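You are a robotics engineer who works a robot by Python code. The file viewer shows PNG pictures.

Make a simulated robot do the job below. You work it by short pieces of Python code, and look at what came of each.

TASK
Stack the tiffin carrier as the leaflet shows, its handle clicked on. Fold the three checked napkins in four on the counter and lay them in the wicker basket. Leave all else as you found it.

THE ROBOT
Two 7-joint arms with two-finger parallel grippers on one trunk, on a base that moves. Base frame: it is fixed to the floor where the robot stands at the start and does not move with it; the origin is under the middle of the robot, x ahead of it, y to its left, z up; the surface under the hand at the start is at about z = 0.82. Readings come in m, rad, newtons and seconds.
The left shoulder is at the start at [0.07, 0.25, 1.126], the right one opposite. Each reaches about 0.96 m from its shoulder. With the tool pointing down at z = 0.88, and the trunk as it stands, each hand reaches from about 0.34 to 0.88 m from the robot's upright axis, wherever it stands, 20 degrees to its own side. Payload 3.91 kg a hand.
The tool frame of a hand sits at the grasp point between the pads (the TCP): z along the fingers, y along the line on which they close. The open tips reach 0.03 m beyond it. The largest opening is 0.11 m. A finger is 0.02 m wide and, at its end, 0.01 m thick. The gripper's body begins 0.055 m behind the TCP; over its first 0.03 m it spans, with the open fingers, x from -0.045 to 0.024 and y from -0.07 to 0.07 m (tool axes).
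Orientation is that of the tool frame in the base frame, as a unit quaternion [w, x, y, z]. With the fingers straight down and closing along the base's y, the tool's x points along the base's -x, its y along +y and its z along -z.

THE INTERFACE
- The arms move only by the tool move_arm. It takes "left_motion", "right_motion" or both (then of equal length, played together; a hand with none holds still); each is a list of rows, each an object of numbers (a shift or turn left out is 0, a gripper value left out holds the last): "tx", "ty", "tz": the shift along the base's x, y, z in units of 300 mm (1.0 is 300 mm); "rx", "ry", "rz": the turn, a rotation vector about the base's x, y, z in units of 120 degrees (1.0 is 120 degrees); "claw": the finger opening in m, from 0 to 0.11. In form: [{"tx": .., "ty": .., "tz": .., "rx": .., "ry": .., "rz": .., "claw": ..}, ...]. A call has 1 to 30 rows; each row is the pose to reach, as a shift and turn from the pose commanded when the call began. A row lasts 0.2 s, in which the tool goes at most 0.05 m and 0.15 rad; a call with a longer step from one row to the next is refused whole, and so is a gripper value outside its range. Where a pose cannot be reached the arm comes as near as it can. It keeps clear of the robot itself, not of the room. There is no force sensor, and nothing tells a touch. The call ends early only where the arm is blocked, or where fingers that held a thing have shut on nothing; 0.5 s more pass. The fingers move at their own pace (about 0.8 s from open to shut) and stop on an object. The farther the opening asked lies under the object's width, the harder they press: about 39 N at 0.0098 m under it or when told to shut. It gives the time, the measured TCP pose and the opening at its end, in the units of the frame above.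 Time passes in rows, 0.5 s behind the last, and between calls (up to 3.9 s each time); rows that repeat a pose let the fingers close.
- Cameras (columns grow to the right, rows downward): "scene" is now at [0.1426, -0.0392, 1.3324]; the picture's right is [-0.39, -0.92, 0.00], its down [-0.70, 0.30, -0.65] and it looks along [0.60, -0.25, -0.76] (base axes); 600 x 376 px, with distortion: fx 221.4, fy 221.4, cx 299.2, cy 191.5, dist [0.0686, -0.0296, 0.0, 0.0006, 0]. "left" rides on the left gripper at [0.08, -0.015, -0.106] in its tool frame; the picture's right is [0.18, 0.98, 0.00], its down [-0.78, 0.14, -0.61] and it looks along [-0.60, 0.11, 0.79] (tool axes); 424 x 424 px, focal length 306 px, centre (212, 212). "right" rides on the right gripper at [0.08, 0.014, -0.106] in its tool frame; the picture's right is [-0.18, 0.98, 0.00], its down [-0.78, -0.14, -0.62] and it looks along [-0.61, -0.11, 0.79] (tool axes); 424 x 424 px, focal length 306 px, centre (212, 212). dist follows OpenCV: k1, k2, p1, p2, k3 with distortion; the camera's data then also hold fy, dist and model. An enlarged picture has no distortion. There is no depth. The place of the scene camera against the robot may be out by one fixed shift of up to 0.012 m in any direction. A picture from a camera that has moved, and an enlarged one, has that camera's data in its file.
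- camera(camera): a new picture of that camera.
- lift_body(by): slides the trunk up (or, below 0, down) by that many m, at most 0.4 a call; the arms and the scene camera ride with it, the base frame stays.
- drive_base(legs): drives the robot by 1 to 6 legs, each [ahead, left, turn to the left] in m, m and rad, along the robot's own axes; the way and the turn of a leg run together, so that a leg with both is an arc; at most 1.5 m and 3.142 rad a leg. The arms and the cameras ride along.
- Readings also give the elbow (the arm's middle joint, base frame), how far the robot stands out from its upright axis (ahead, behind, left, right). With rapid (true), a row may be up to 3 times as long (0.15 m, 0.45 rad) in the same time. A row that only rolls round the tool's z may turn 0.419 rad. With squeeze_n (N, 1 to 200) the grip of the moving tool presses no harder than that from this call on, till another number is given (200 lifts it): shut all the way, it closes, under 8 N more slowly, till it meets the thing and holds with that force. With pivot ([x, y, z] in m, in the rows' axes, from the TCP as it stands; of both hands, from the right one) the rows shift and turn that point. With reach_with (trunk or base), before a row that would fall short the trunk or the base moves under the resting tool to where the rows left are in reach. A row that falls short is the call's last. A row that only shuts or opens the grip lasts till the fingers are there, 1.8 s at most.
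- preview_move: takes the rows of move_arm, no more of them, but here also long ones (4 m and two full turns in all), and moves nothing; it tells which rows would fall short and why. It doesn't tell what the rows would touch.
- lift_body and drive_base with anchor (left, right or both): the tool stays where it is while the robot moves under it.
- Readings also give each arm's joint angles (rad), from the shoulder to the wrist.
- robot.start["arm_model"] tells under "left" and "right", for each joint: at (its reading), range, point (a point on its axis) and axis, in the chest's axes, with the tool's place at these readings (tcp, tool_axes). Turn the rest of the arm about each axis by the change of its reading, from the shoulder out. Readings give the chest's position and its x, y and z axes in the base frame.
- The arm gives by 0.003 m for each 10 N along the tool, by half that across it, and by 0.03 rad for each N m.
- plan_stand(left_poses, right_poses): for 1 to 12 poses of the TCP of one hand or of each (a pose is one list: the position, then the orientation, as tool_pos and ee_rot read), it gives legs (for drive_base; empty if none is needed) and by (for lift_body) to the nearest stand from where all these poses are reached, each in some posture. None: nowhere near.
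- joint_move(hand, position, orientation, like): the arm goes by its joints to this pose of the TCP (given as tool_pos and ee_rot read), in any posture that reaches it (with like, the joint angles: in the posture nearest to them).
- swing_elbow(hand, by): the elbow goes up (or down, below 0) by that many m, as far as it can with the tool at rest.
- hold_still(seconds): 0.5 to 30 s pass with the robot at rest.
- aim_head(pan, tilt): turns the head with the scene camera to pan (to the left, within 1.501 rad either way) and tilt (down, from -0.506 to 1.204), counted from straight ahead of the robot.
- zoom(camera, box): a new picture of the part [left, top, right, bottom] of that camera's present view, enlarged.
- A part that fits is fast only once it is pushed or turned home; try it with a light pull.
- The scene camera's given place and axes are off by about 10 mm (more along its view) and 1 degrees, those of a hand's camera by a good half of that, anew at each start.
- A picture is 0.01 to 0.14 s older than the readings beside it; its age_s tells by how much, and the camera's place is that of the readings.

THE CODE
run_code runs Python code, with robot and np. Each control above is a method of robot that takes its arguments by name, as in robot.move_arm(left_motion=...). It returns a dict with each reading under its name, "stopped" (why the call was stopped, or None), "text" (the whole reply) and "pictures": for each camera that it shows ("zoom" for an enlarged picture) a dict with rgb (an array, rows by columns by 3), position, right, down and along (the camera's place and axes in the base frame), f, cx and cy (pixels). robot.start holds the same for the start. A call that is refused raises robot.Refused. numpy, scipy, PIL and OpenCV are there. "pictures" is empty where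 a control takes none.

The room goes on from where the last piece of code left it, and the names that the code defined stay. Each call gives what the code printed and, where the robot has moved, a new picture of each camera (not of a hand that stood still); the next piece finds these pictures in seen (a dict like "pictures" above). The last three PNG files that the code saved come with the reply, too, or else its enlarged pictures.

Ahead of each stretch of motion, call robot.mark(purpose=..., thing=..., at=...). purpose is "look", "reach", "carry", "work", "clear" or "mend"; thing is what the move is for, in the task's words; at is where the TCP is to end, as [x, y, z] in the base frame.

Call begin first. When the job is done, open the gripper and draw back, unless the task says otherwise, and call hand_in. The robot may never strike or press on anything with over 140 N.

Request:
begin()

```text
The code runs in /workdir/runs/start0.
clock: 0.0
left_tool_pos: [0.6157, 0.0249, 1.0877]
left_ee_rot: [0.001, 0.004, 1.0, 0.003]
left_gripper_width: 0.11
left_joint angles: [1.541, 0.239, -1.112, 1.442, 1.47, -2.016, 1.164]
left_elbow: [0.4628, 0.3269, 1.1229]
right_tool_pos: [0.4425, -0.4172, 1.0489]
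right_ee_rot: [0.002, 0.003, 1.0, 0.003]
right_gripper_width: 0.11
right_joint angles: [1.056, 1.297, -0.637, 2.098, -1.468, 2.005, -2.375]
right_elbow: [0.182, -0.6319, 1.081]
trunk travel left (down, up): [-0.561, 0.379]
robot x, y, heading: [0.0013, -0.0008, -0.003]
stands out: [0.67, 0.29, 0.41, 0.72]
chest position: [0.004, -0.0015, 1.1256]
chest axes: [[1.0, 0.0, -0.0037], [0.0, 1.0, 0.0015], [0.0037, -0.0015, 1.0]]
head pan, tilt: [-0.401, 0.862]
at 0 s; pictures: scene, right, left
```

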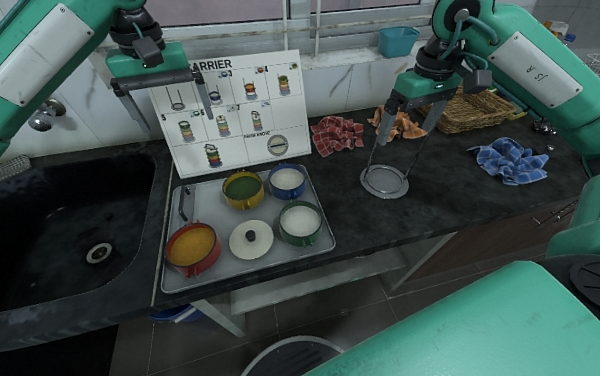

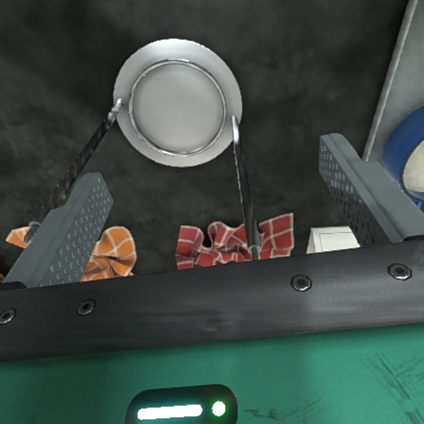

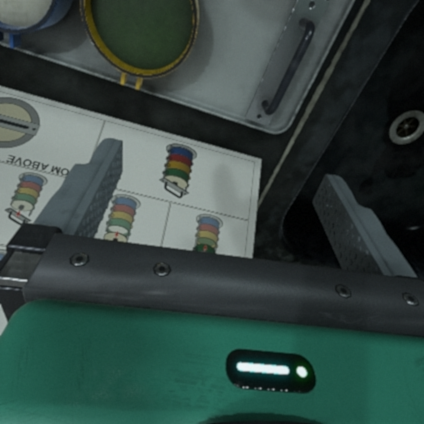

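```python
from PIL import Image
import cv2
def save(p,name): Image.fromarray(p['rgb'] if isinstance(p,dict) else p).save(name)
print({k:v for k,v in robot.start.items() if k not in('pictures','text')})
z=robot.zoom(camera='scene',box=[150,45,320,185]); p=z['pictures']['zoom']; print(p['rgb'].shape,{k:v for k,v in p.items() if k!='rgb'}); save(p,'a.png')
z=robot.zoom(camera='scene',box=[150,150,350,300]); p=z['pictures']['zoom']; save(p,'b.png')
z=robot.zoom(camera='scene',box=[300,60,570,220]); p=z['pictures']['zoom']; save(p,'c.png')
```

```text
{'stopped': None, 'clock': 0.0, 'left_tool_pos': [0.6157, 0.0249, 1.0877], 'left_ee_rot': [0.001, 0.004, 1.0, 0.003], 'left_gripper_width': 0.11, 'left_joint angles': [1.541, 0.239, -1.112, 1.442, 1.47, -2.016, 1.164], 'left_elbow': [0.4628, 0.3269, 1.1229], 'right_tool_pos': [0.4425, -0.4172, 1.0489], 'right_ee_rot': [0.002, 0.003, 1.0, 0.003], 'right_gripper_width': 0.11, 'right_joint angles': [1.056, 1.297, -0.637, 2.098, -1.468, 2.005, -2.375], 'right_elbow': [0.182, -0.6319, 1.081], 'trunk travel left (down, up)': [-0.561, 0.379], 'robot x, y, heading': [0.0013, -0.0008, -0.003], 'stands out': [0.67, 0.29, 0.41, 0.72], 'chest position': [0.004, -0.0015, 1.1256], 'chest axes': [[1.0, 0.0, -0.0037], [0.0, 1.0, 0.0015], [0.0037, -0.0015, 1.0]], 'head pan, tilt': [-0.401, 0.862], 'arm_model': {'left': {'at': [1.5413, 0.23911, -1.11195, 1.44147, 1.47044, -2.01586, 1.16361], 'range': [[-1.15192, 2.96706], [-0.40143, 2.56563], [-2.56563, 2.56563], [0.03491, 2.51327], [-2.86234, 2.86234], [-2.00713, 2.00713], [-3.00197, 3.00197]], 'point': [[0.0658, 0.1761, 0.0003], [0.0658, 0.2517, 0.0002], [0.1824, 0.2801, -0.0029], [0.4588, 0.329, -0.0012], [0.5186, 0.2374, 0.0483], [0.6059, 0.0279, 0.1569], [0.6064, 0.028, 0.1019]], 'axis': [[0.0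, -1.0, 0.0015], [0.0258, 0.0015, 0.9997], [-0.9712, -0.2368, 0.0255], [0.0817, -0.4317, -0.8983], [-0.3471, 0.8326, -0.4317], [-0.9214, -0.3886, -0.0086], [-0.0085, -0.0021, 1.0]], 'slides': [False, False, False, False, False, False, False], 'tcp': [0.6075, 0.0283, -0.0331], 'tool_axes': [[-0.9999, 0.008, -0.0085], [0.008, 1.0, 0.0021], [0.0085, 0.0021, -1.0]]}, 'right': {'at': [1.05627, 1.29713, -0.6367, 2.09841, -1.46835, 2.00556, -2.37609], 'range': [[-1.15192, 2.96706], [-0.40143, 2.56563], [-2.56563, 2.56563], [0.03491, 2.51327], [-2.86234, 2.86234], [-2.00713, 2.00713], [-3.00197, 3.00197]], 'point': [[0.0658, -0.1727, 0.0008], [0.0658, -0.2483, 0.001], [0.0941, -0.3638, -0.0147], [0.178, -0.6302, -0.0429], [0.2683, -0.5714, 0.01], [0.4324, -0.4143, 0.1181], [0.4331, -0.4142, 0.0631]], 'axis': [[0.0, -1.0, 0.0015], [-0.4889, -0.0013, -0.8723], [0.2357, -0.963, -0.1307], [-0.3846, -0.2159, 0.8975], [0.6525, 0.6242, 0.4298], [-0.6889, 0.7249, -0.0069], [0.0116, 0.0016, -0.9999]], 'slides': [False, False, False, False, False, False, False], 'tcp': [0.4346, -0.414, -0.0719], 'tool_axes': [[-0.9999, 0.0055, -0.0116], [0.0055, 1.0, 0.0016], [0.0116, 0.0016, -0.9999]]}}}
(377, 600, 3) {'position': array([ 0.1426, -0.0392,  1.3324]), 'right': array([-0.3907, -0.9205,  0.    ]), 'down': array([-0.7015,  0.2977, -0.6475]), 'along': array([ 0.596 , -0.253 , -0.7621]), 'f': 609.7, 'cx': 472.0, 'cy': 394.0, 'age_s': 0.04}
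at 0 s; pictures: a.png, b.png, c.png
```

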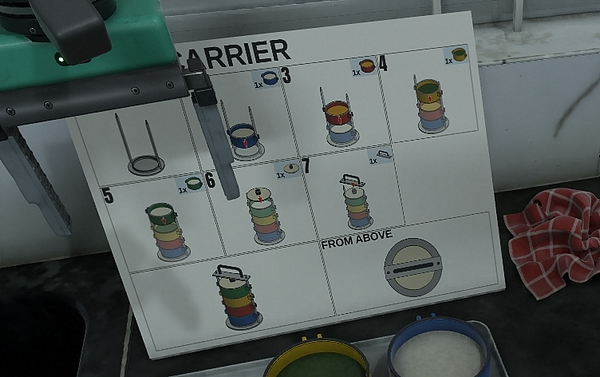

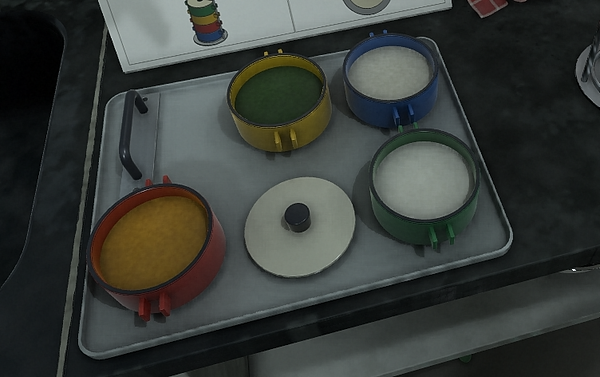

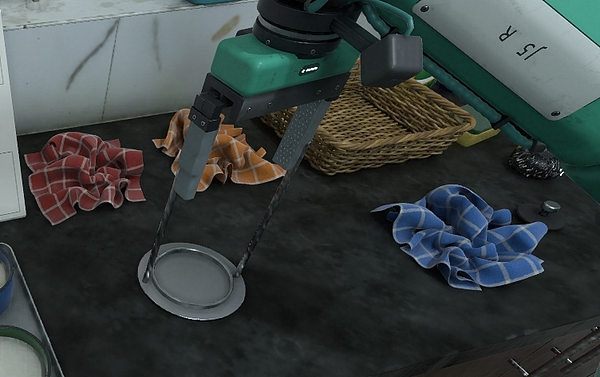

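```python
def zoom(cam,box,name=None):
    p=robot.zoom(camera=cam,box=box)['pictures']['zoom']
    if name: save(p,name)
    return p
zoom('scene',[165,65,245,125],'a.png');zoom('scene',[230,55,310,115],'b.png');zoom('scene',[190,105,300,175],'c.png')
```

```text
at 0 s; pictures: a.png, b.png, c.png
```

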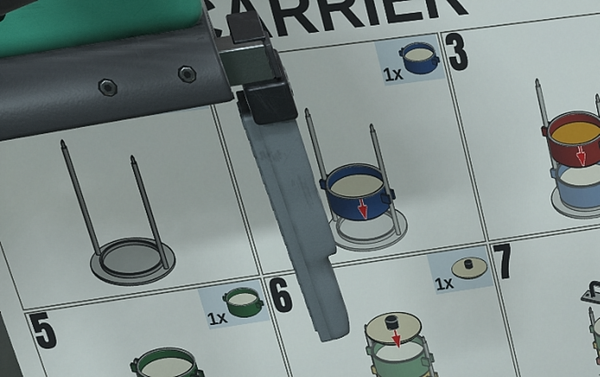

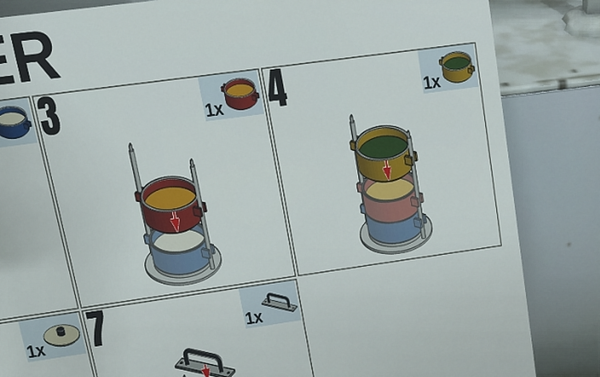

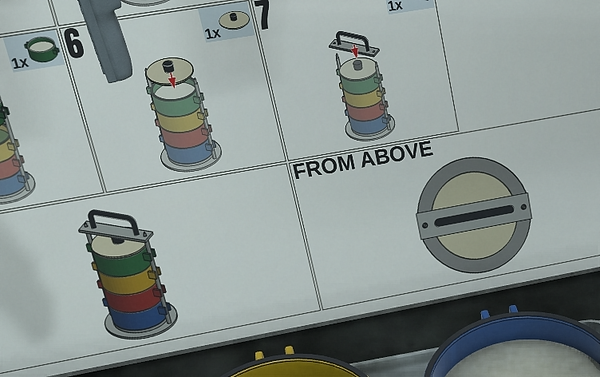

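```python
zoom('left',[230,0,370,140],'a.png');zoom('right',[60,20,300,260],'b.png');zoom('left',[0,100,260,280],'c.png')
```

```text
at 0 s; pictures: a.png, b.png, c.png
```

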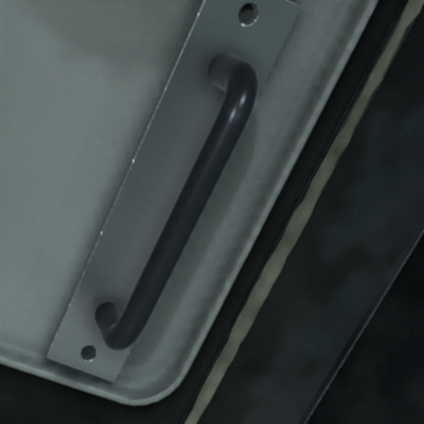

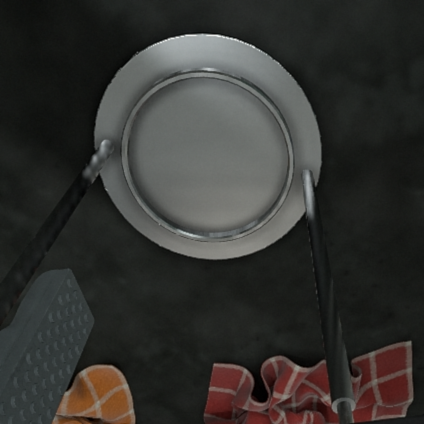

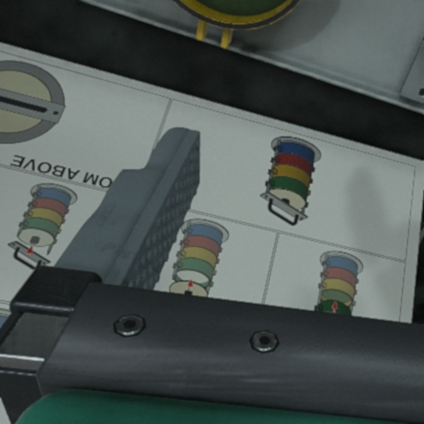

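```python
from scipy.spatial.transform import Rotation as Rot
from scipy.optimize import least_squares
np.set_printoptions(precision=4,suppress=True,linewidth=150)
def ray(p,u,v):
    if p.get('dist') is not None and np.any(np.array(p['dist'])!=0):
        K=np.array([[p['f'],0,p['cx']],[0,p.get('fy',p['f']),p['cy']],[0,0,1.]])
        x,y=cv2.undistortPoints(np.array([[[u,v]]],float),K,np.array(p['dist'],float))[0,0]
    else: x,y=(u-p['cx'])/p['f'],(v-p['cy'])/p['f']
    d=np.array(p['along'])+x*np.array(p['right'])+y*np.array(p['down'])
    return np.array(p['position'],float),d/np.linalg.norm(d)
def hit(p,u,v,z):
    o,d=ray(p,u,v); return o+d*(z-o[2])/d[2]
def proj(p,X):
    X=np.atleast_2d(X)-np.array(p['position'])
    c=np.stack([X@np.array(p['right']),X@np.array(p['down']),X@np.array(p['along'])],1)
    if p.get('dist') is not None and np.any(np.array(p['dist'])!=0):
        K=np.array([[p['f'],0,p['cx']],[0,p.get('fy',p['f']),p['cy']],[0,0,1.]])
        return cv2.projectPoints(c,np.zeros(3),np.zeros(3),K,np.array(p['dist'],float))[0][:,0]
    return np.stack([p['cx']+p['f']*c[:,0]/c[:,2],p['cy']+p['f']*c[:,1]/c[:,2]],1)
def tri(*obs):
    A=np.zeros((3,3));b=np.zeros(3);rs=[]
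    for p,u,v in obs:
        o,d=ray(p,u,v);M=np.eye(3)-np.outer(d,d);A+=M;b+=M@o;rs.append((o,M))
    X=np.linalg.solve(A,b);return X,[np.linalg.norm(M@(X-o)) for o,M in rs]
S0=robot.start['pictures']
for k in S0: print(k,{a:b for a,b in S0[k].items() if a!='rgb'})
Zs1=zoom('scene',[215,155,335,235],'a.png');Zs2=zoom('scene',[155,180,275,280],'b.png');Zs3=zoom('scene',[340,100,440,205],'c.png')
```

```text
scene {'position': array([ 0.1426, -0.0392,  1.3324]), 'right': array([-0.3907, -0.9205,  0.    ]), 'down': array([-0.7015,  0.2977, -0.6475]), 'along': array([ 0.596 , -0.253 , -0.7621]), 'f': 221.4, 'cx': 299.2, 'cy': 191.5, 'fy': 221.4, 'dist': array([ 0.0686, -0.0296,  0.    ,  0.0006,  0.    ]), 'model': 'radial', 'age_s': 0.04}
right {'position': array([ 0.3621, -0.4019,  1.155 ]), 'right': array([0.1853, 0.9827, 0.0045]), 'down': array([ 0.7715, -0.1484,  0.6187]), 'along': array([ 0.6086, -0.111 , -0.7857]), 'f': 306.3, 'cx': 212.0, 'cy': 212.0, 'age_s': 0.04}
left {'position': array([0.5352, 0.0105, 1.193 ]), 'right': array([-0.1685,  0.9857,  0.0039]), 'down': array([0.776 , 0.1303, 0.6171]), 'along': array([ 0.6078,  0.1069, -0.7868]), 'f': 306.3, 'cx': 212.0, 'cy': 212.0, 'age_s': 0.023}
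at 0 s; pictures: a.png, b.png, c.png
```

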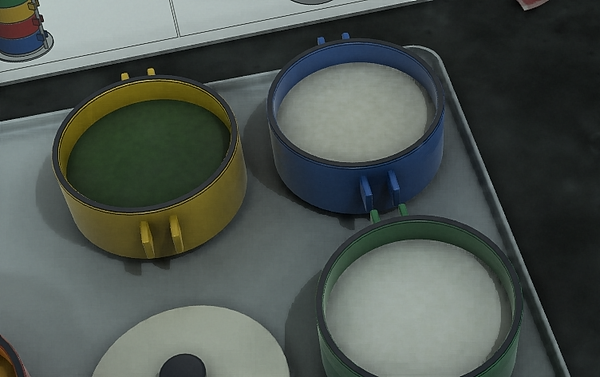

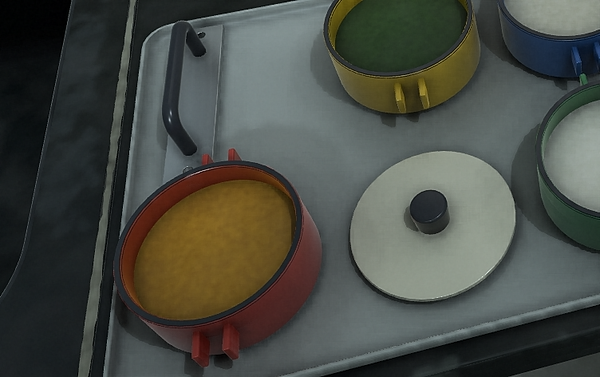

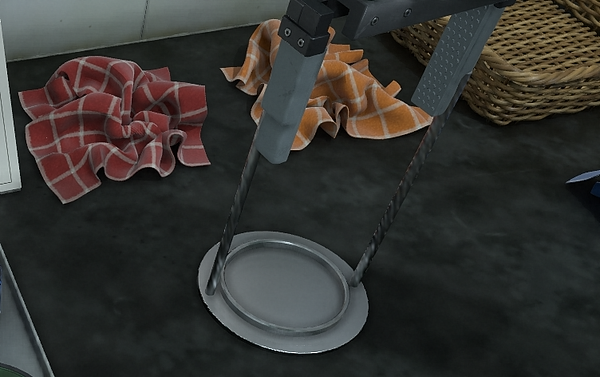

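```python
Zr=zoom('right',[60,20,300,260]); Zl=zoom('left',[230,0,370,140]); Zl2=zoom('left',[0,0,220,110],'a.png')
print('rod L',tri((Zs3,211,291),(Zr,307,175)))
print('rod R',tri((Zs3,356,283),(Zr,106,147)))
print('hole far',tri((Zs2,201,35),(Zl,88,353)))
print('hole near',tri((Zs2,187,170),(Zl,247,13)))
for n,(u,v) in dict(rodL=(211,291),rodR=(356,283),c=(284,287)).items(): print(n,hit(Zs3,u,v,.825))
for n,(u,v) in dict(rodL=(307,175),rodR=(106,147)).items(): print(n,hit(Zr,u,v,.825))
zoom('right',[0,120,160,280],'b.png');zoom('right',[200,150,320,270],'c.png')
```

```text
rod L (array([ 0.4893, -0.4004,  0.8376]), [np.float64(0.0006844347210057742), np.float64(0.0006844347210057764)])
rod R (array([ 0.4469, -0.5116,  0.8443]), [np.float64(0.001420119695441835), np.float64(0.0014201196954416817)])
hole far (array([0.6565, 0.0877, 0.8438]), [np.float64(0.000490808267724684), np.float64(0.0004908082677246049)])
hole near (array([0.5432, 0.1116, 0.8325]), [np.float64(0.0003878884308477821), np.float64(0.0003878884308478272)])
rodL [ 0.4988 -0.4095  0.825 ]
rodR [ 0.4576 -0.5309  0.825 ]
c [ 0.4782 -0.4703  0.825 ]
rodL [ 0.4936 -0.4006  0.825 ]
rodR [ 0.4535 -0.5177  0.825 ]
at 0 s; pictures: a.png, b.png, c.png
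```

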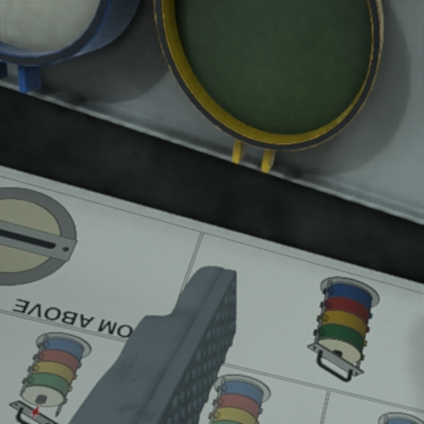

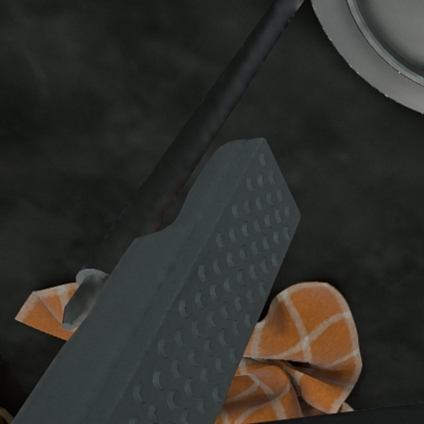

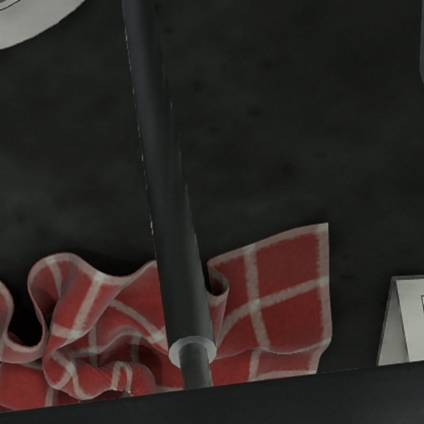

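```python
Zh=zoom('scene',[360,0,520,150],'a.png');Zhl=zoom('scene',[70,0,230,135],'b.png')
Zb=zoom('right',[0,120,160,280]);Zc=zoom('right',[200,150,320,270])
def onvert(p,u,v,xy):
    o,d=ray(p,u,v); t=((np.array(xy)-o[:2])@d[:2])/(d[:2]@d[:2]); X=o+t*d; return X
print(onvert(Zc,192,349,[.4915,-.4005]),onvert(Zb,68,327,[.451,-.515]),onvert(Zb,92,280,[.451,-.515]))
```

```text
[ 0.4915 -0.4006  1.0284] [ 0.4516 -0.5146  1.0422] [ 0.4506 -0.5153  1.0293]
at 0 s; pictures: a.png, b.png
```

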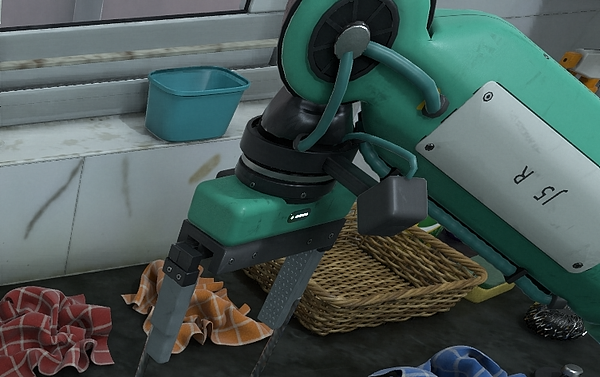

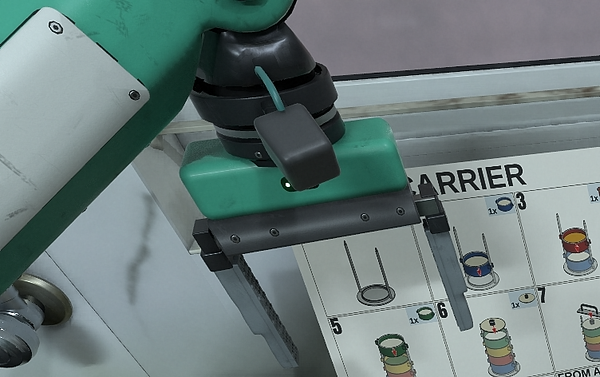

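```python
def q2R(q): return Rot.from_quat([q[1],q[2],q[3],q[0]]).as_matrix()
def R2q(R):
    q=Rot.from_matrix(R).as_quat(); return [q[3],q[0],q[1],q[2]]
def draw(p,curves,name,scale=2,col=(255,255,0)):
    im=cv2.resize(p['rgb'],None,fx=scale,fy=scale,interpolation=cv2.INTER_CUBIC).copy()
    for c in curves:
        cc=col
        if isinstance(c,tuple): c,cc=c
        uv=(proj(p,c)+.5)*scale-.5
        if len(uv)==1: cv2.circle(im,tuple(int(round(x)) for x in uv[0]),3,cc,1,cv2.LINE_AA)
        else: cv2.polylines(im,[np.round(uv*16).astype(np.int32)],False,cc,1,cv2.LINE_AA,4)
    save(im,name)
def circ(c,r,n=60):
    a=np.linspace(0,2*np.pi,n);return np.array(c)+r*np.stack([np.cos(a),np.sin(a),0*a],1)
def rect(x0,x1,y0,y1,z): return np.array([[x0,y0,z],[x1,y0,z],[x1,y1,z],[x0,y1,z],[x0,y0,z]])
st=robot.start
for h,Z,n in(('right',Zh,'a.png'),('left',Zhl,'b.png')):
    P=np.array(st[h+'_tool_pos']);R=q2R(st[h+'_ee_rot'])
    cs=[rect(-.01,.01,.055,.065,.03),rect(-.01,.01,-.055,-.065,.03),rect(-.045,.024,-.07,.07,-.055),rect(-.045,.024,-.07,.07,-.085),circ([0,0,-.135],.04),circ([0,0,-.11],.035),np.array([[.08,.014 if h=='right' else -.015,-.106]]),np.array([[0,0,-.19]])]
    draw(Z,[c@R.T+P for c in cs],n)
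```

```text
at 0 s; pictures: a.png, b.png
```

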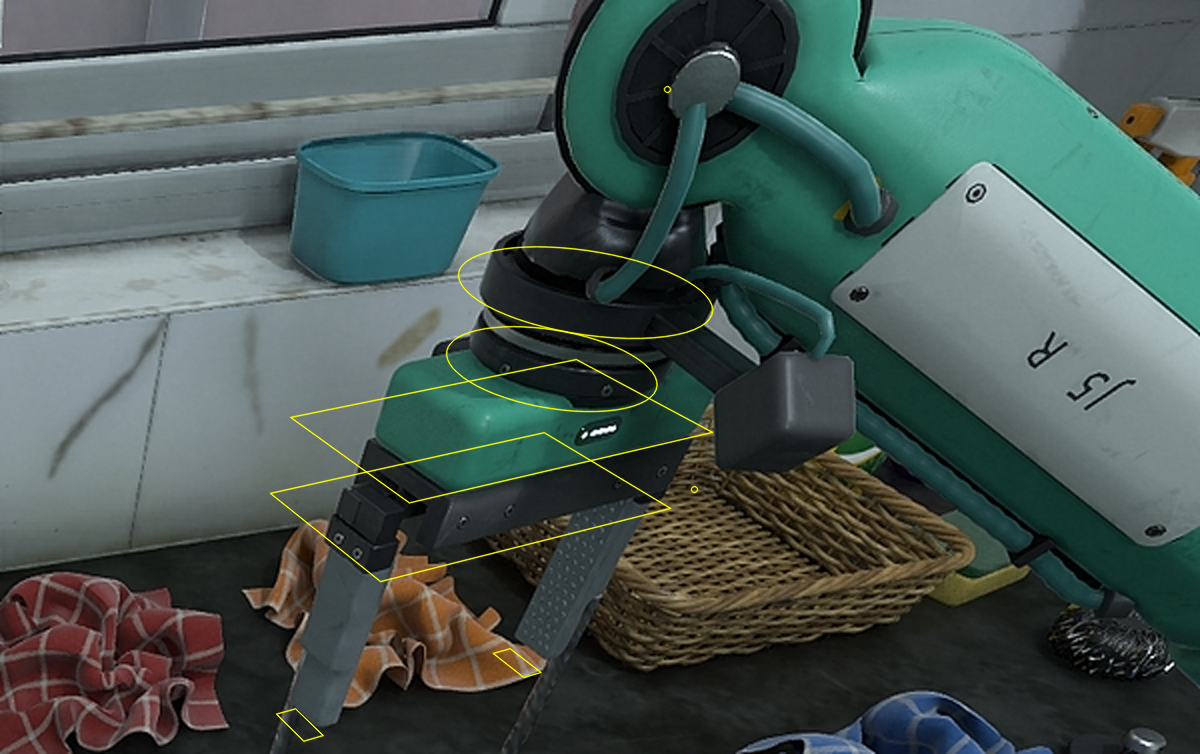

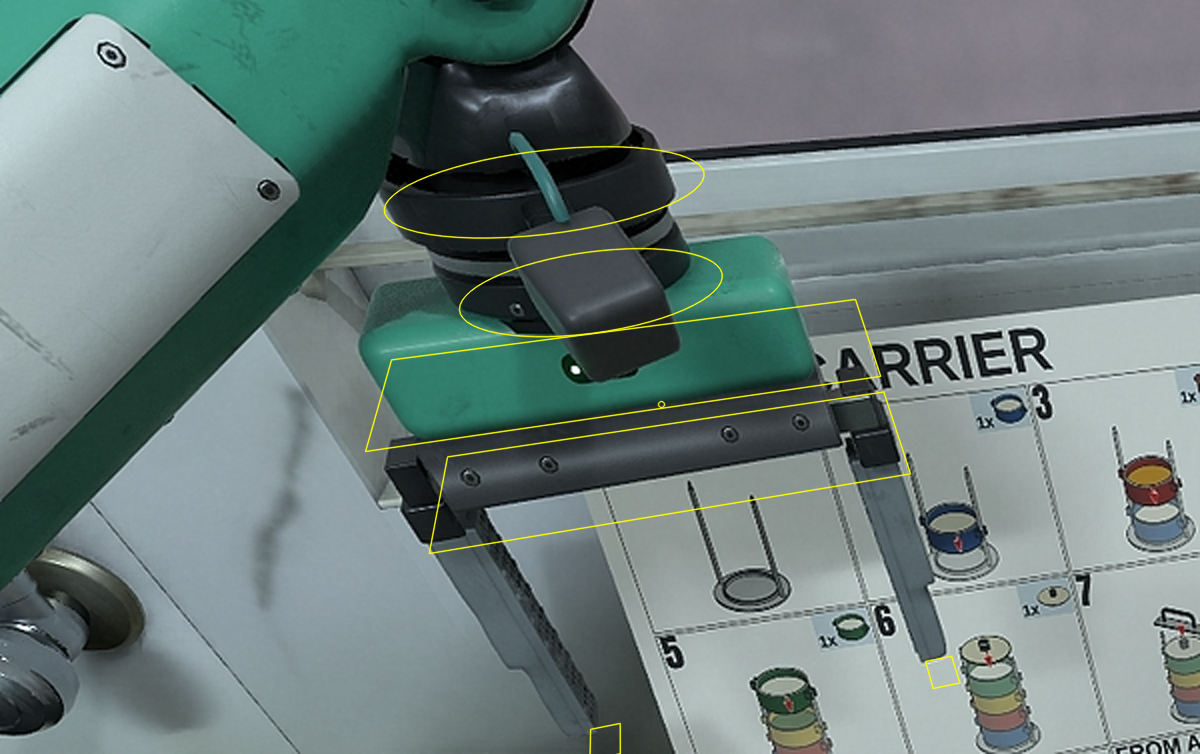

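```python
for h,n in(('right','a.png'),('left','b.png')):
    P=np.array(st[h+'_tool_pos']);R=q2R(st[h+'_ee_rot'])
    cs=[rect(-.01,.01,s*.055,s*.065,z) for s in(1,-1) for z in (.03,0,-.03)]+[rect(-.045,.024,-.07,.07,-.055)]
    draw(S0[h],[c@R.T+P for c in cs],n,scale=2.5)
def ortho(p,x0,x1,y0,y1,z,res=.001,grid=.1):
    xs=np.arange(x1,x0,-res);ys=np.arange(y1,y0,-res)
    Y,X=np.meshgrid(ys,xs);Pn=np.stack([X.ravel(),Y.ravel(),np.full(X.size,z)],1)
    uv=proj(p,Pn).astype(np.float32); front=((Pn-p['position'])@p['along'])>0.02
    uv[~front]=-10
    im=cv2.remap(p['rgb'],uv[:,0].reshape(X.shape),uv[:,1].reshape(X.shape),cv2.INTER_CUBIC)
    im=np.ascontiguousarray(im)
    if grid: gridon(im,x0,x1,y0,y1,res,grid)
    return im
def gridon(im,x0,x1,y0,y1,res,grid):
    for x in np.arange(np.ceil(x0/grid)*grid,x1,grid):
        r=int(round((x1-x)/res)); cv2.putText(im,'%.2f'%x,(2,r-2),0,.4,(255,255,0),1,cv2.LINE_AA)
        for y in np.arange(np.ceil(y0/grid)*grid,y1,grid):
            c=int(round((y1-y)/res)); cv2.drawMarker(im,(c,r),(0,255,255),cv2.MARKER_CROSS,7,1)
    for y in np.arange(np.ceil(y0/grid)*grid,y1,grid):
        c=int(round((y1-y)/res)); cv2.putText(im,'%.2f'%y,(c-15,12),0,.4,(255,255,0),1,cv2.LINE_AA)
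def bright(im,g=.65): return (255*(im/255.)**g).astype(np.uint8)
save(bright(ortho(S0['scene'],.1,.95,-1.3,.3,.83,.0013)),'c.png')
```

```text
at 0 s; pictures: a.png, b.png, c.png
```

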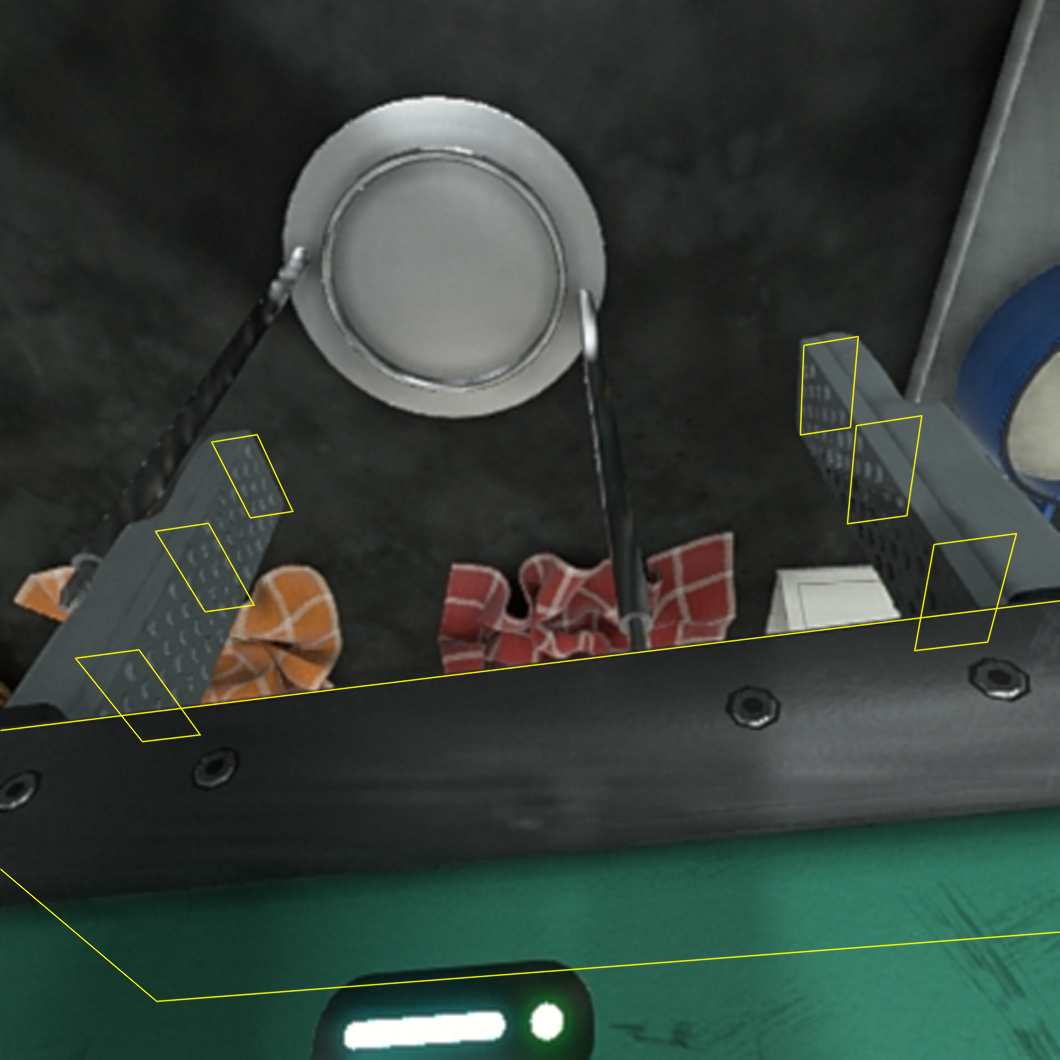

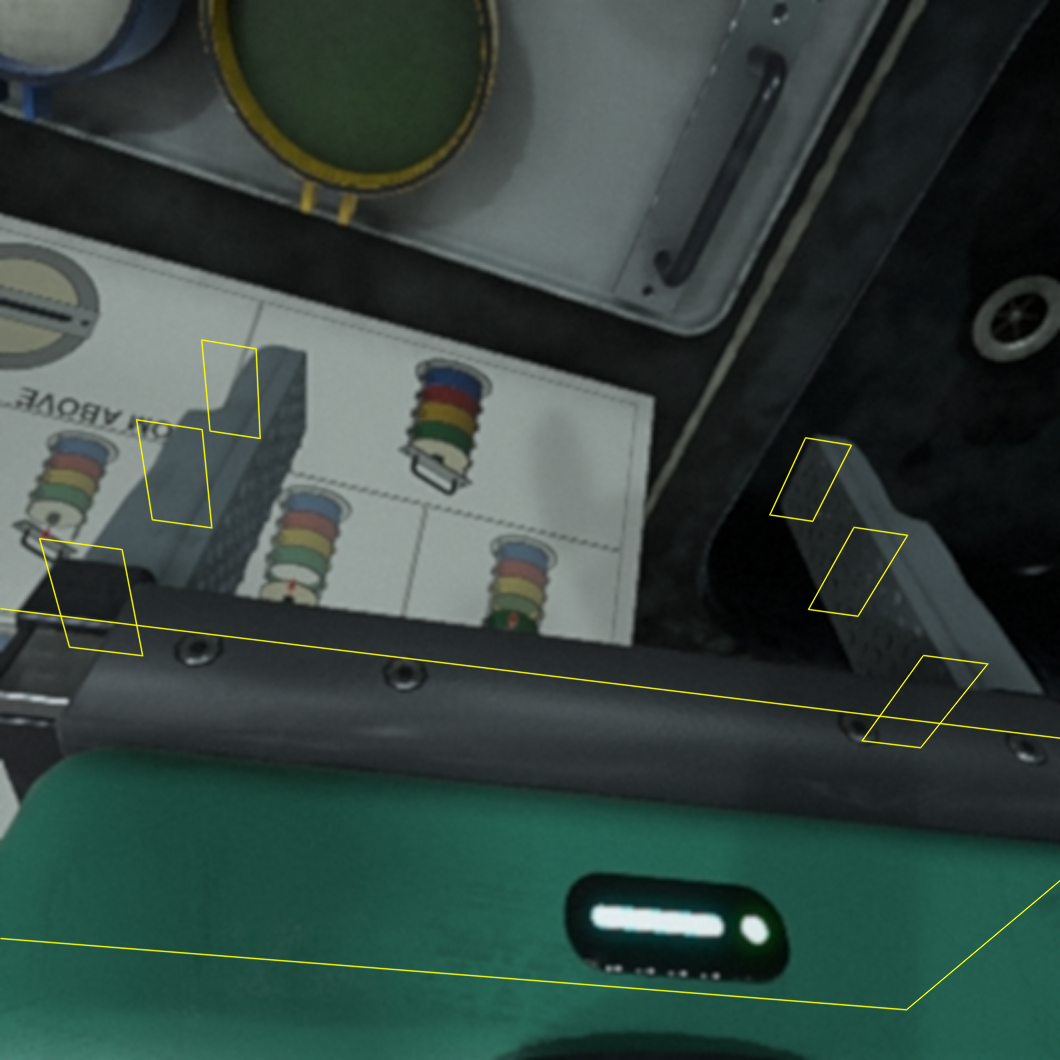

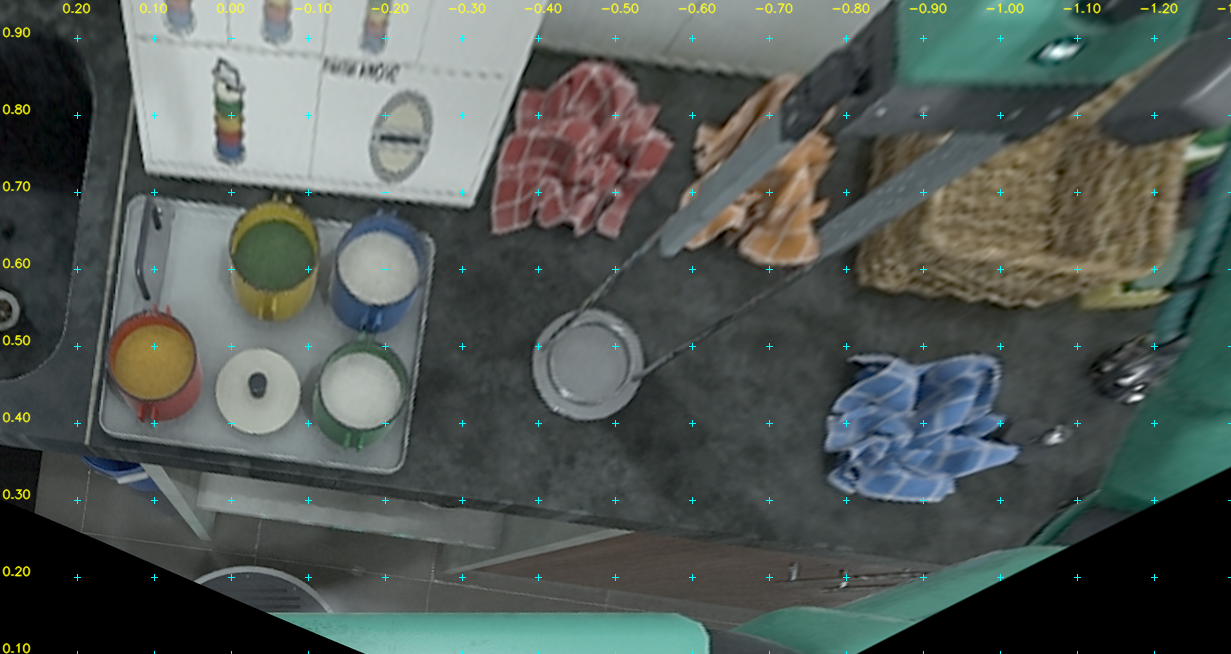

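```python
def zoomat(cam,X,w=100,name=None,base=None):
    b=base if base is not None else robot.camera(camera=cam)['pictures'][cam]
    u,v=proj(b,X)[0];H,W=b['rgb'].shape[:2];h=w*H/W
    u=min(max(u,w/2),W-w/2);v=min(max(v,h/2),H-h/2)
    return zoom(cam,[float(u-w/2),float(v-h/2),float(u+w/2),float(v+h/2)],name)
T0={}
for n,X in dict(blue=[.57,-.175,.86],yellow=[.59,-.055,.86],green=[.43,-.16,.86],red=[.46,.095,.86],lid=[.44,-.035,.84],handle=[.6,.1,.85],base=[.475,-.465,.83]).items():
    T0[n]=zoomat('scene',X,100,base=S0['scene'])
def big(p,name,s=2,g=.8): save(bright(cv2.resize(p['rgb'],None,fx=s,fy=s,interpolation=cv2.INTER_CUBIC),g),name)
big(T0['blue'],'a.png');big(T0['yellow'],'b.png');big(T0['handle'],'c.png')
```

```text
at 0 s; pictures: a.png, b.png, c.png
```

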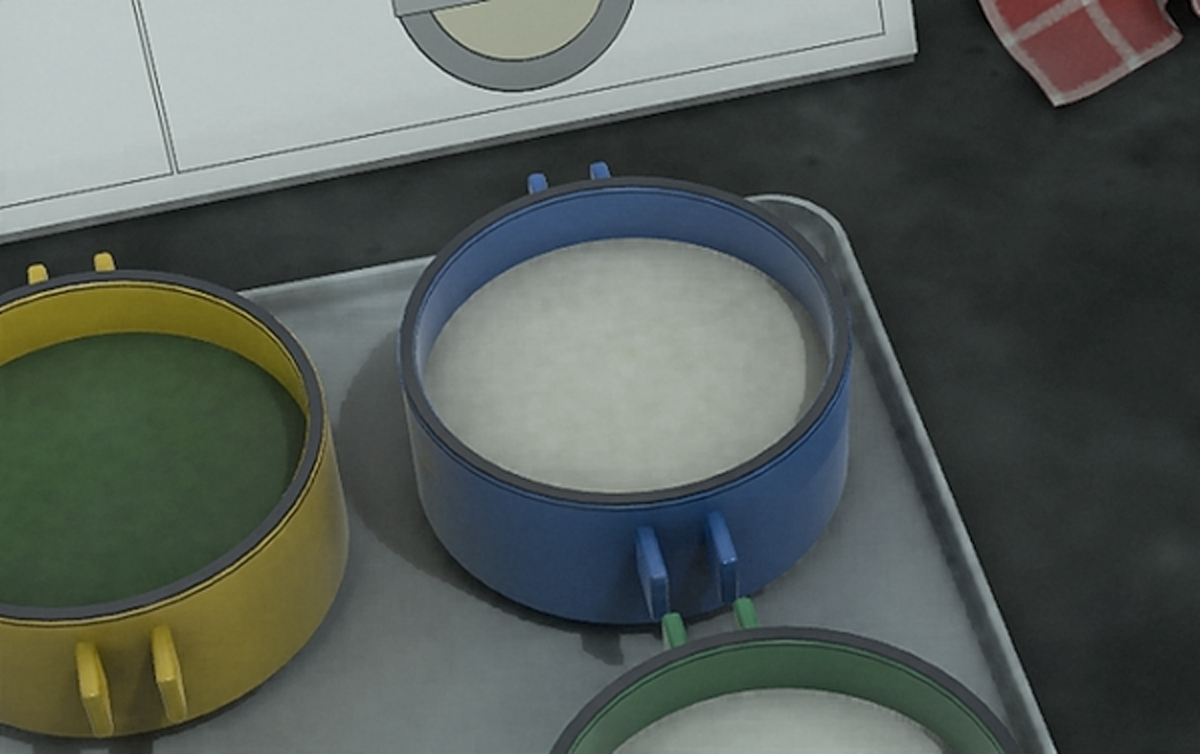

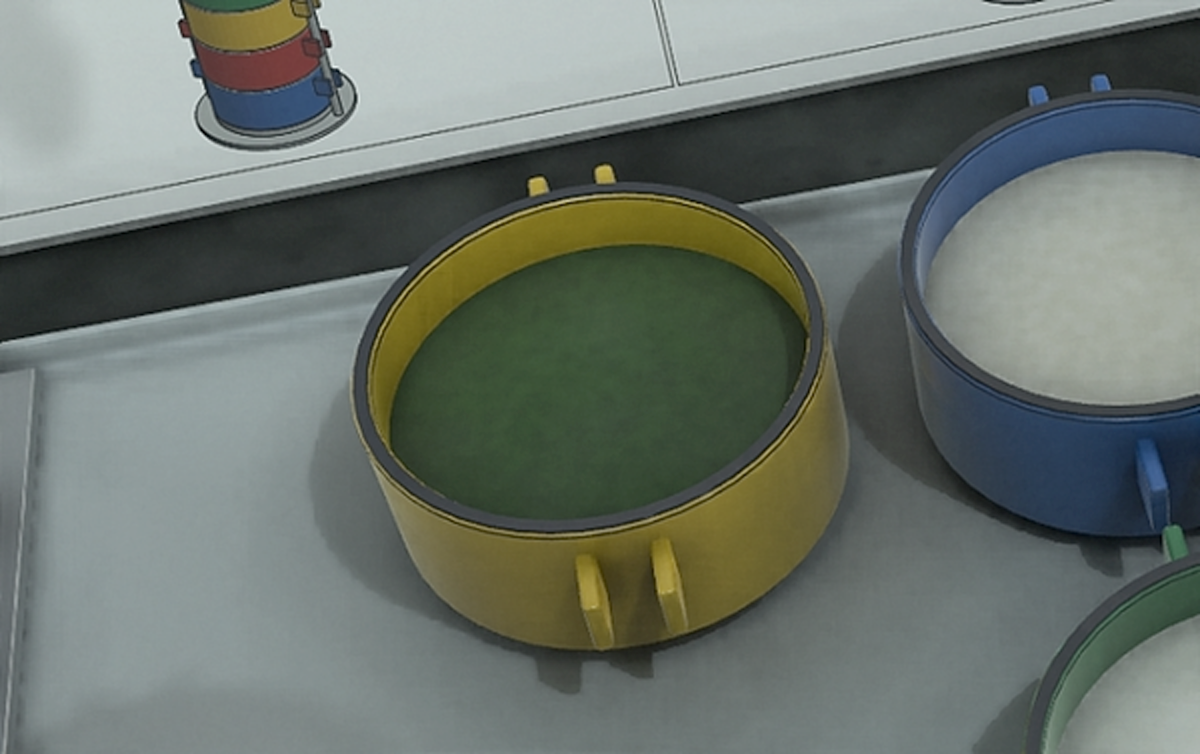

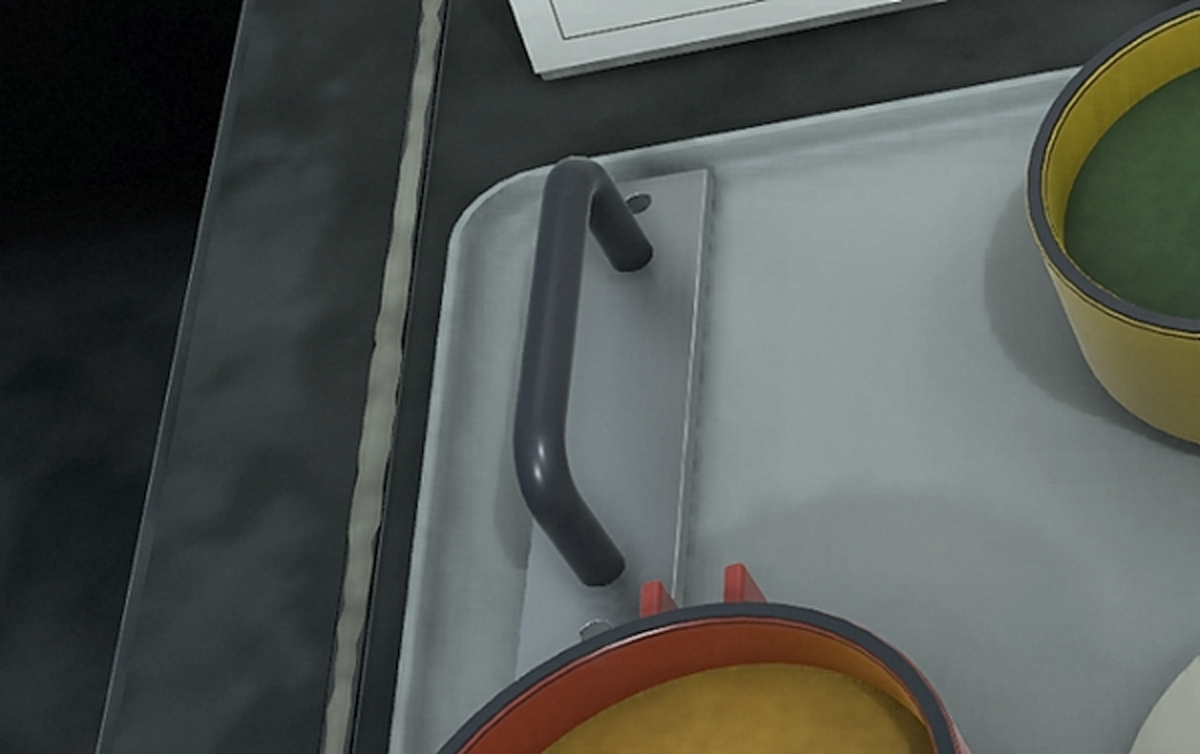

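```python
big(T0['red'],'a.png');big(T0['green'],'b.png');big(T0['base'],'c.png')
```

```text
at 0 s; pictures: a.png, b.png, c.png
```

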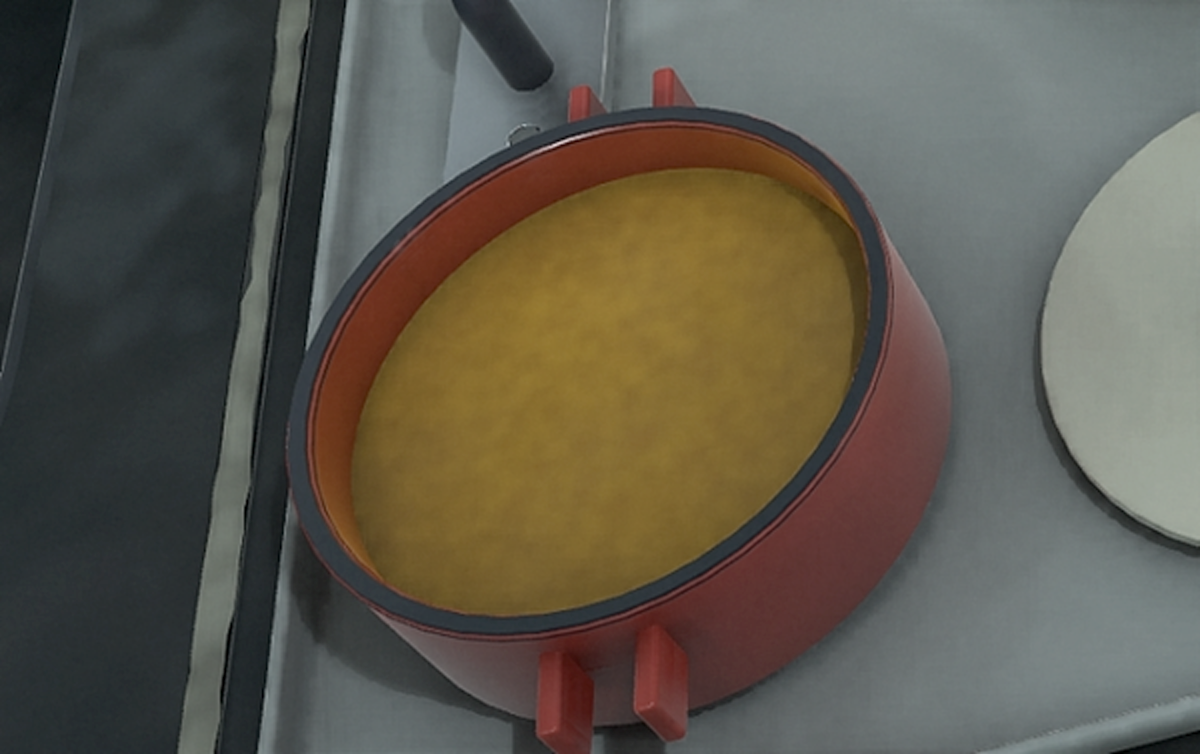

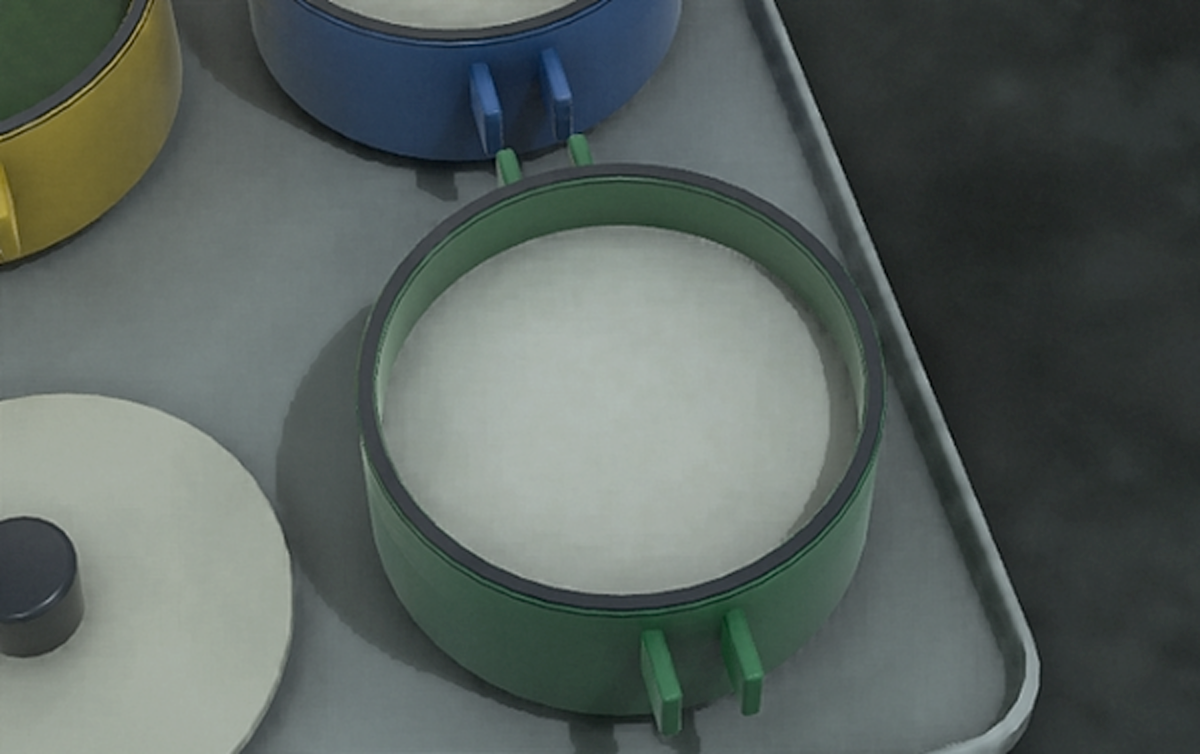

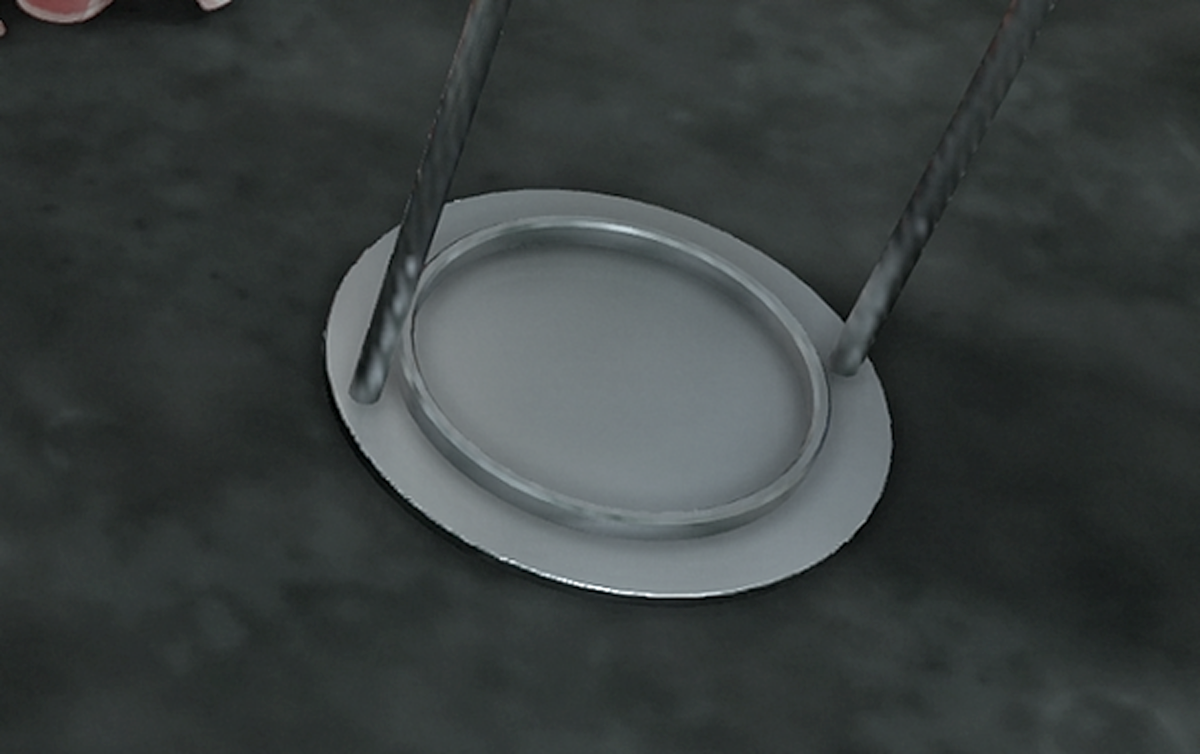

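```python
def H(p,pts,z,s=2): return np.array([hit(p,(u+.5)/s-.5,(v+.5)/s-.5,z) for u,v in pts])
def fitc(X):
    A=np.c_[2*X[:,:2],np.ones(len(X))];b=(X[:,:2]**2).sum(1);c=np.linalg.lstsq(A,b,rcond=None)[0]
    r=np.sqrt(c[2]+c[:2]@c[:2]);return c[:2],r,np.std(np.linalg.norm(X[:,:2]-c[:2],axis=1))
rim=dict(blue=[(400,350),(440,252),(520,198),(640,177),(760,205),(835,275),(849,330),(800,432),(640,503),(500,480),(420,410)],
yellow=[(352,395),(410,268),(520,203),(640,182),(750,212),(826,320),(790,425),(680,505),(550,532),(420,497)],
red=[(288,440),(340,295),(450,182),(570,123),(690,107),(810,143),(887,290),(850,430),(740,550),(620,613),(510,633),(370,603)],
green=[(360,390),(410,252),(510,185),(630,163),(760,198),(860,290),(885,390),(830,520),(630,608),(480,572),(390,485)])
lug=dict(blue=[(537,176),(599,165),(658,579),(729,563)],yellow=[(538,180),(603,168),(597,610),(674,592)],red=[(580,88),(663,71),(549,722),(646,696)],green=[(505,151),(578,137),(671,700),(752,678)])
for zr in(.865,.875,.885):
  for n in rim:
    c,r,e=fitc(H(T0[n],rim[n],zr));L=H(T0[n],lug[n],zr-.008);d=L[:2].mean(0)-L[2:].mean(0)
    print(zr,n,c,round(2*r,4),round(e,4),'lugs',L.mean(0)[:2],round(np.degrees(np.arctan2(d[1],d[0])),1),round(np.linalg.norm(d),4),round(np.linalg.norm(L[0]-L[1]),4))
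print(fitc(H(T0['base'],[(325,335),(360,257),(460,198),(560,189),(700,222),(820,300),(891,440),(840,550),(680,596),(500,557),(380,470)],.83)))
print(fitc(H(Zr,[(95,135),(130,62),(200,34),(270,58),(321,155),(290,230),(220,260),(150,238)],.83,1)))
print(H(T0['base'],[(366,392),(846,364)],.83))
```

```text
0.865 blue [ 0.5775 -0.1849] 0.1104 0.0005 lugs [ 0.5761 -0.1845] -8.3 0.1407 0.0167
0.865 yellow [ 0.5946 -0.0563] 0.1105 0.0003 lugs [ 0.5935 -0.0566] -7.5 0.1407 0.0164
0.865 red [0.4616 0.0928] 0.1099 0.0003 lugs [0.4624 0.0926] -7.8 0.1371 0.0166
0.865 green [ 0.4267 -0.1637] 0.1098 0.0002 lugs [ 0.4261 -0.163 ] -8.4 0.1398 0.017
0.875 blue [ 0.5682 -0.1818] 0.1081 0.0005 lugs [ 0.567  -0.1814] -8.3 0.1378 0.0163
0.875 yellow [ 0.5849 -0.056 ] 0.1082 0.0003 lugs [ 0.584  -0.0563] -7.5 0.1377 0.0161
0.875 red [0.4548 0.09  ] 0.1076 0.0003 lugs [0.4556 0.0898] -7.8 0.1342 0.0163
0.875 green [ 0.4206 -0.1611] 0.1074 0.0002 lugs [ 0.4202 -0.1604] -8.4 0.1368 0.0167
0.885 blue [ 0.5589 -0.1787] 0.1057 0.0005 lugs [ 0.5579 -0.1784] -8.3 0.1348 0.016
0.885 yellow [ 0.5752 -0.0556] 0.1058 0.0003 lugs [ 0.5745 -0.0559] -7.5 0.1348 0.0157
0.885 red [0.448  0.0872] 0.1052 0.0003 lugs [0.4489 0.087 ] -7.8 0.1313 0.0159
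0.885 green [ 0.4145 -0.1584] 0.1051 0.0002 lugs [ 0.4142 -0.1578] -8.4 0.1339 0.0163
(array([ 0.4749, -0.4635]), np.float64(0.07119327194997008), np.float64(0.000511374325852263))
(array([ 0.4721, -0.4576]), np.float64(0.06777265196135439), np.float64(0.00039535119668828144))
[[ 0.495  -0.4045  0.83  ]
 [ 0.4548 -0.5246  0.83  ]]
at 0 s; pictures: none, as the robot has not moved
```

```python
robot.mark(purpose='reach',thing='blue tin of the tiffin carrier',at=[0.4425,-0.4172,1.249])
r=robot.lift_body(by=0.2)
print(r['text'])
```

```text
clock: 3.1
left_tool_pos: [0.6163, 0.0249, 1.2869]
left_ee_rot: [0.0, 0.004, 1.0, 0.004]
left_gripper_width: 0.11
left_joint angles: [1.543, 0.239, -1.114, 1.442, 1.473, -2.018, 1.164]
left_elbow: [0.4631, 0.3273, 1.3231]
right_tool_pos: [0.4431, -0.4171, 1.2478]
right_ee_rot: [0.001, 0.003, 1.0, 0.003]
right_gripper_width: 0.11
right_joint angles: [1.061, 1.299, -0.642, 2.1, -1.464, 2.004, -2.374]
right_elbow: [0.182, -0.6321, 1.281]
trunk travel left (down, up): [-0.761, 0.179]
robot x, y, heading: [0.0013, -0.0008, -0.003]
stands out: [0.67, 0.29, 0.41, 0.72]
chest position: [0.0053, -0.002, 1.3246]
chest axes: [[1.0, 0.0, -0.004], [0.0, 1.0, 0.0017], [0.004, -0.0017, 1.0]]
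head pan, tilt: [-0.401, 0.862]
at 3 s; pictures: scene, right, left
```

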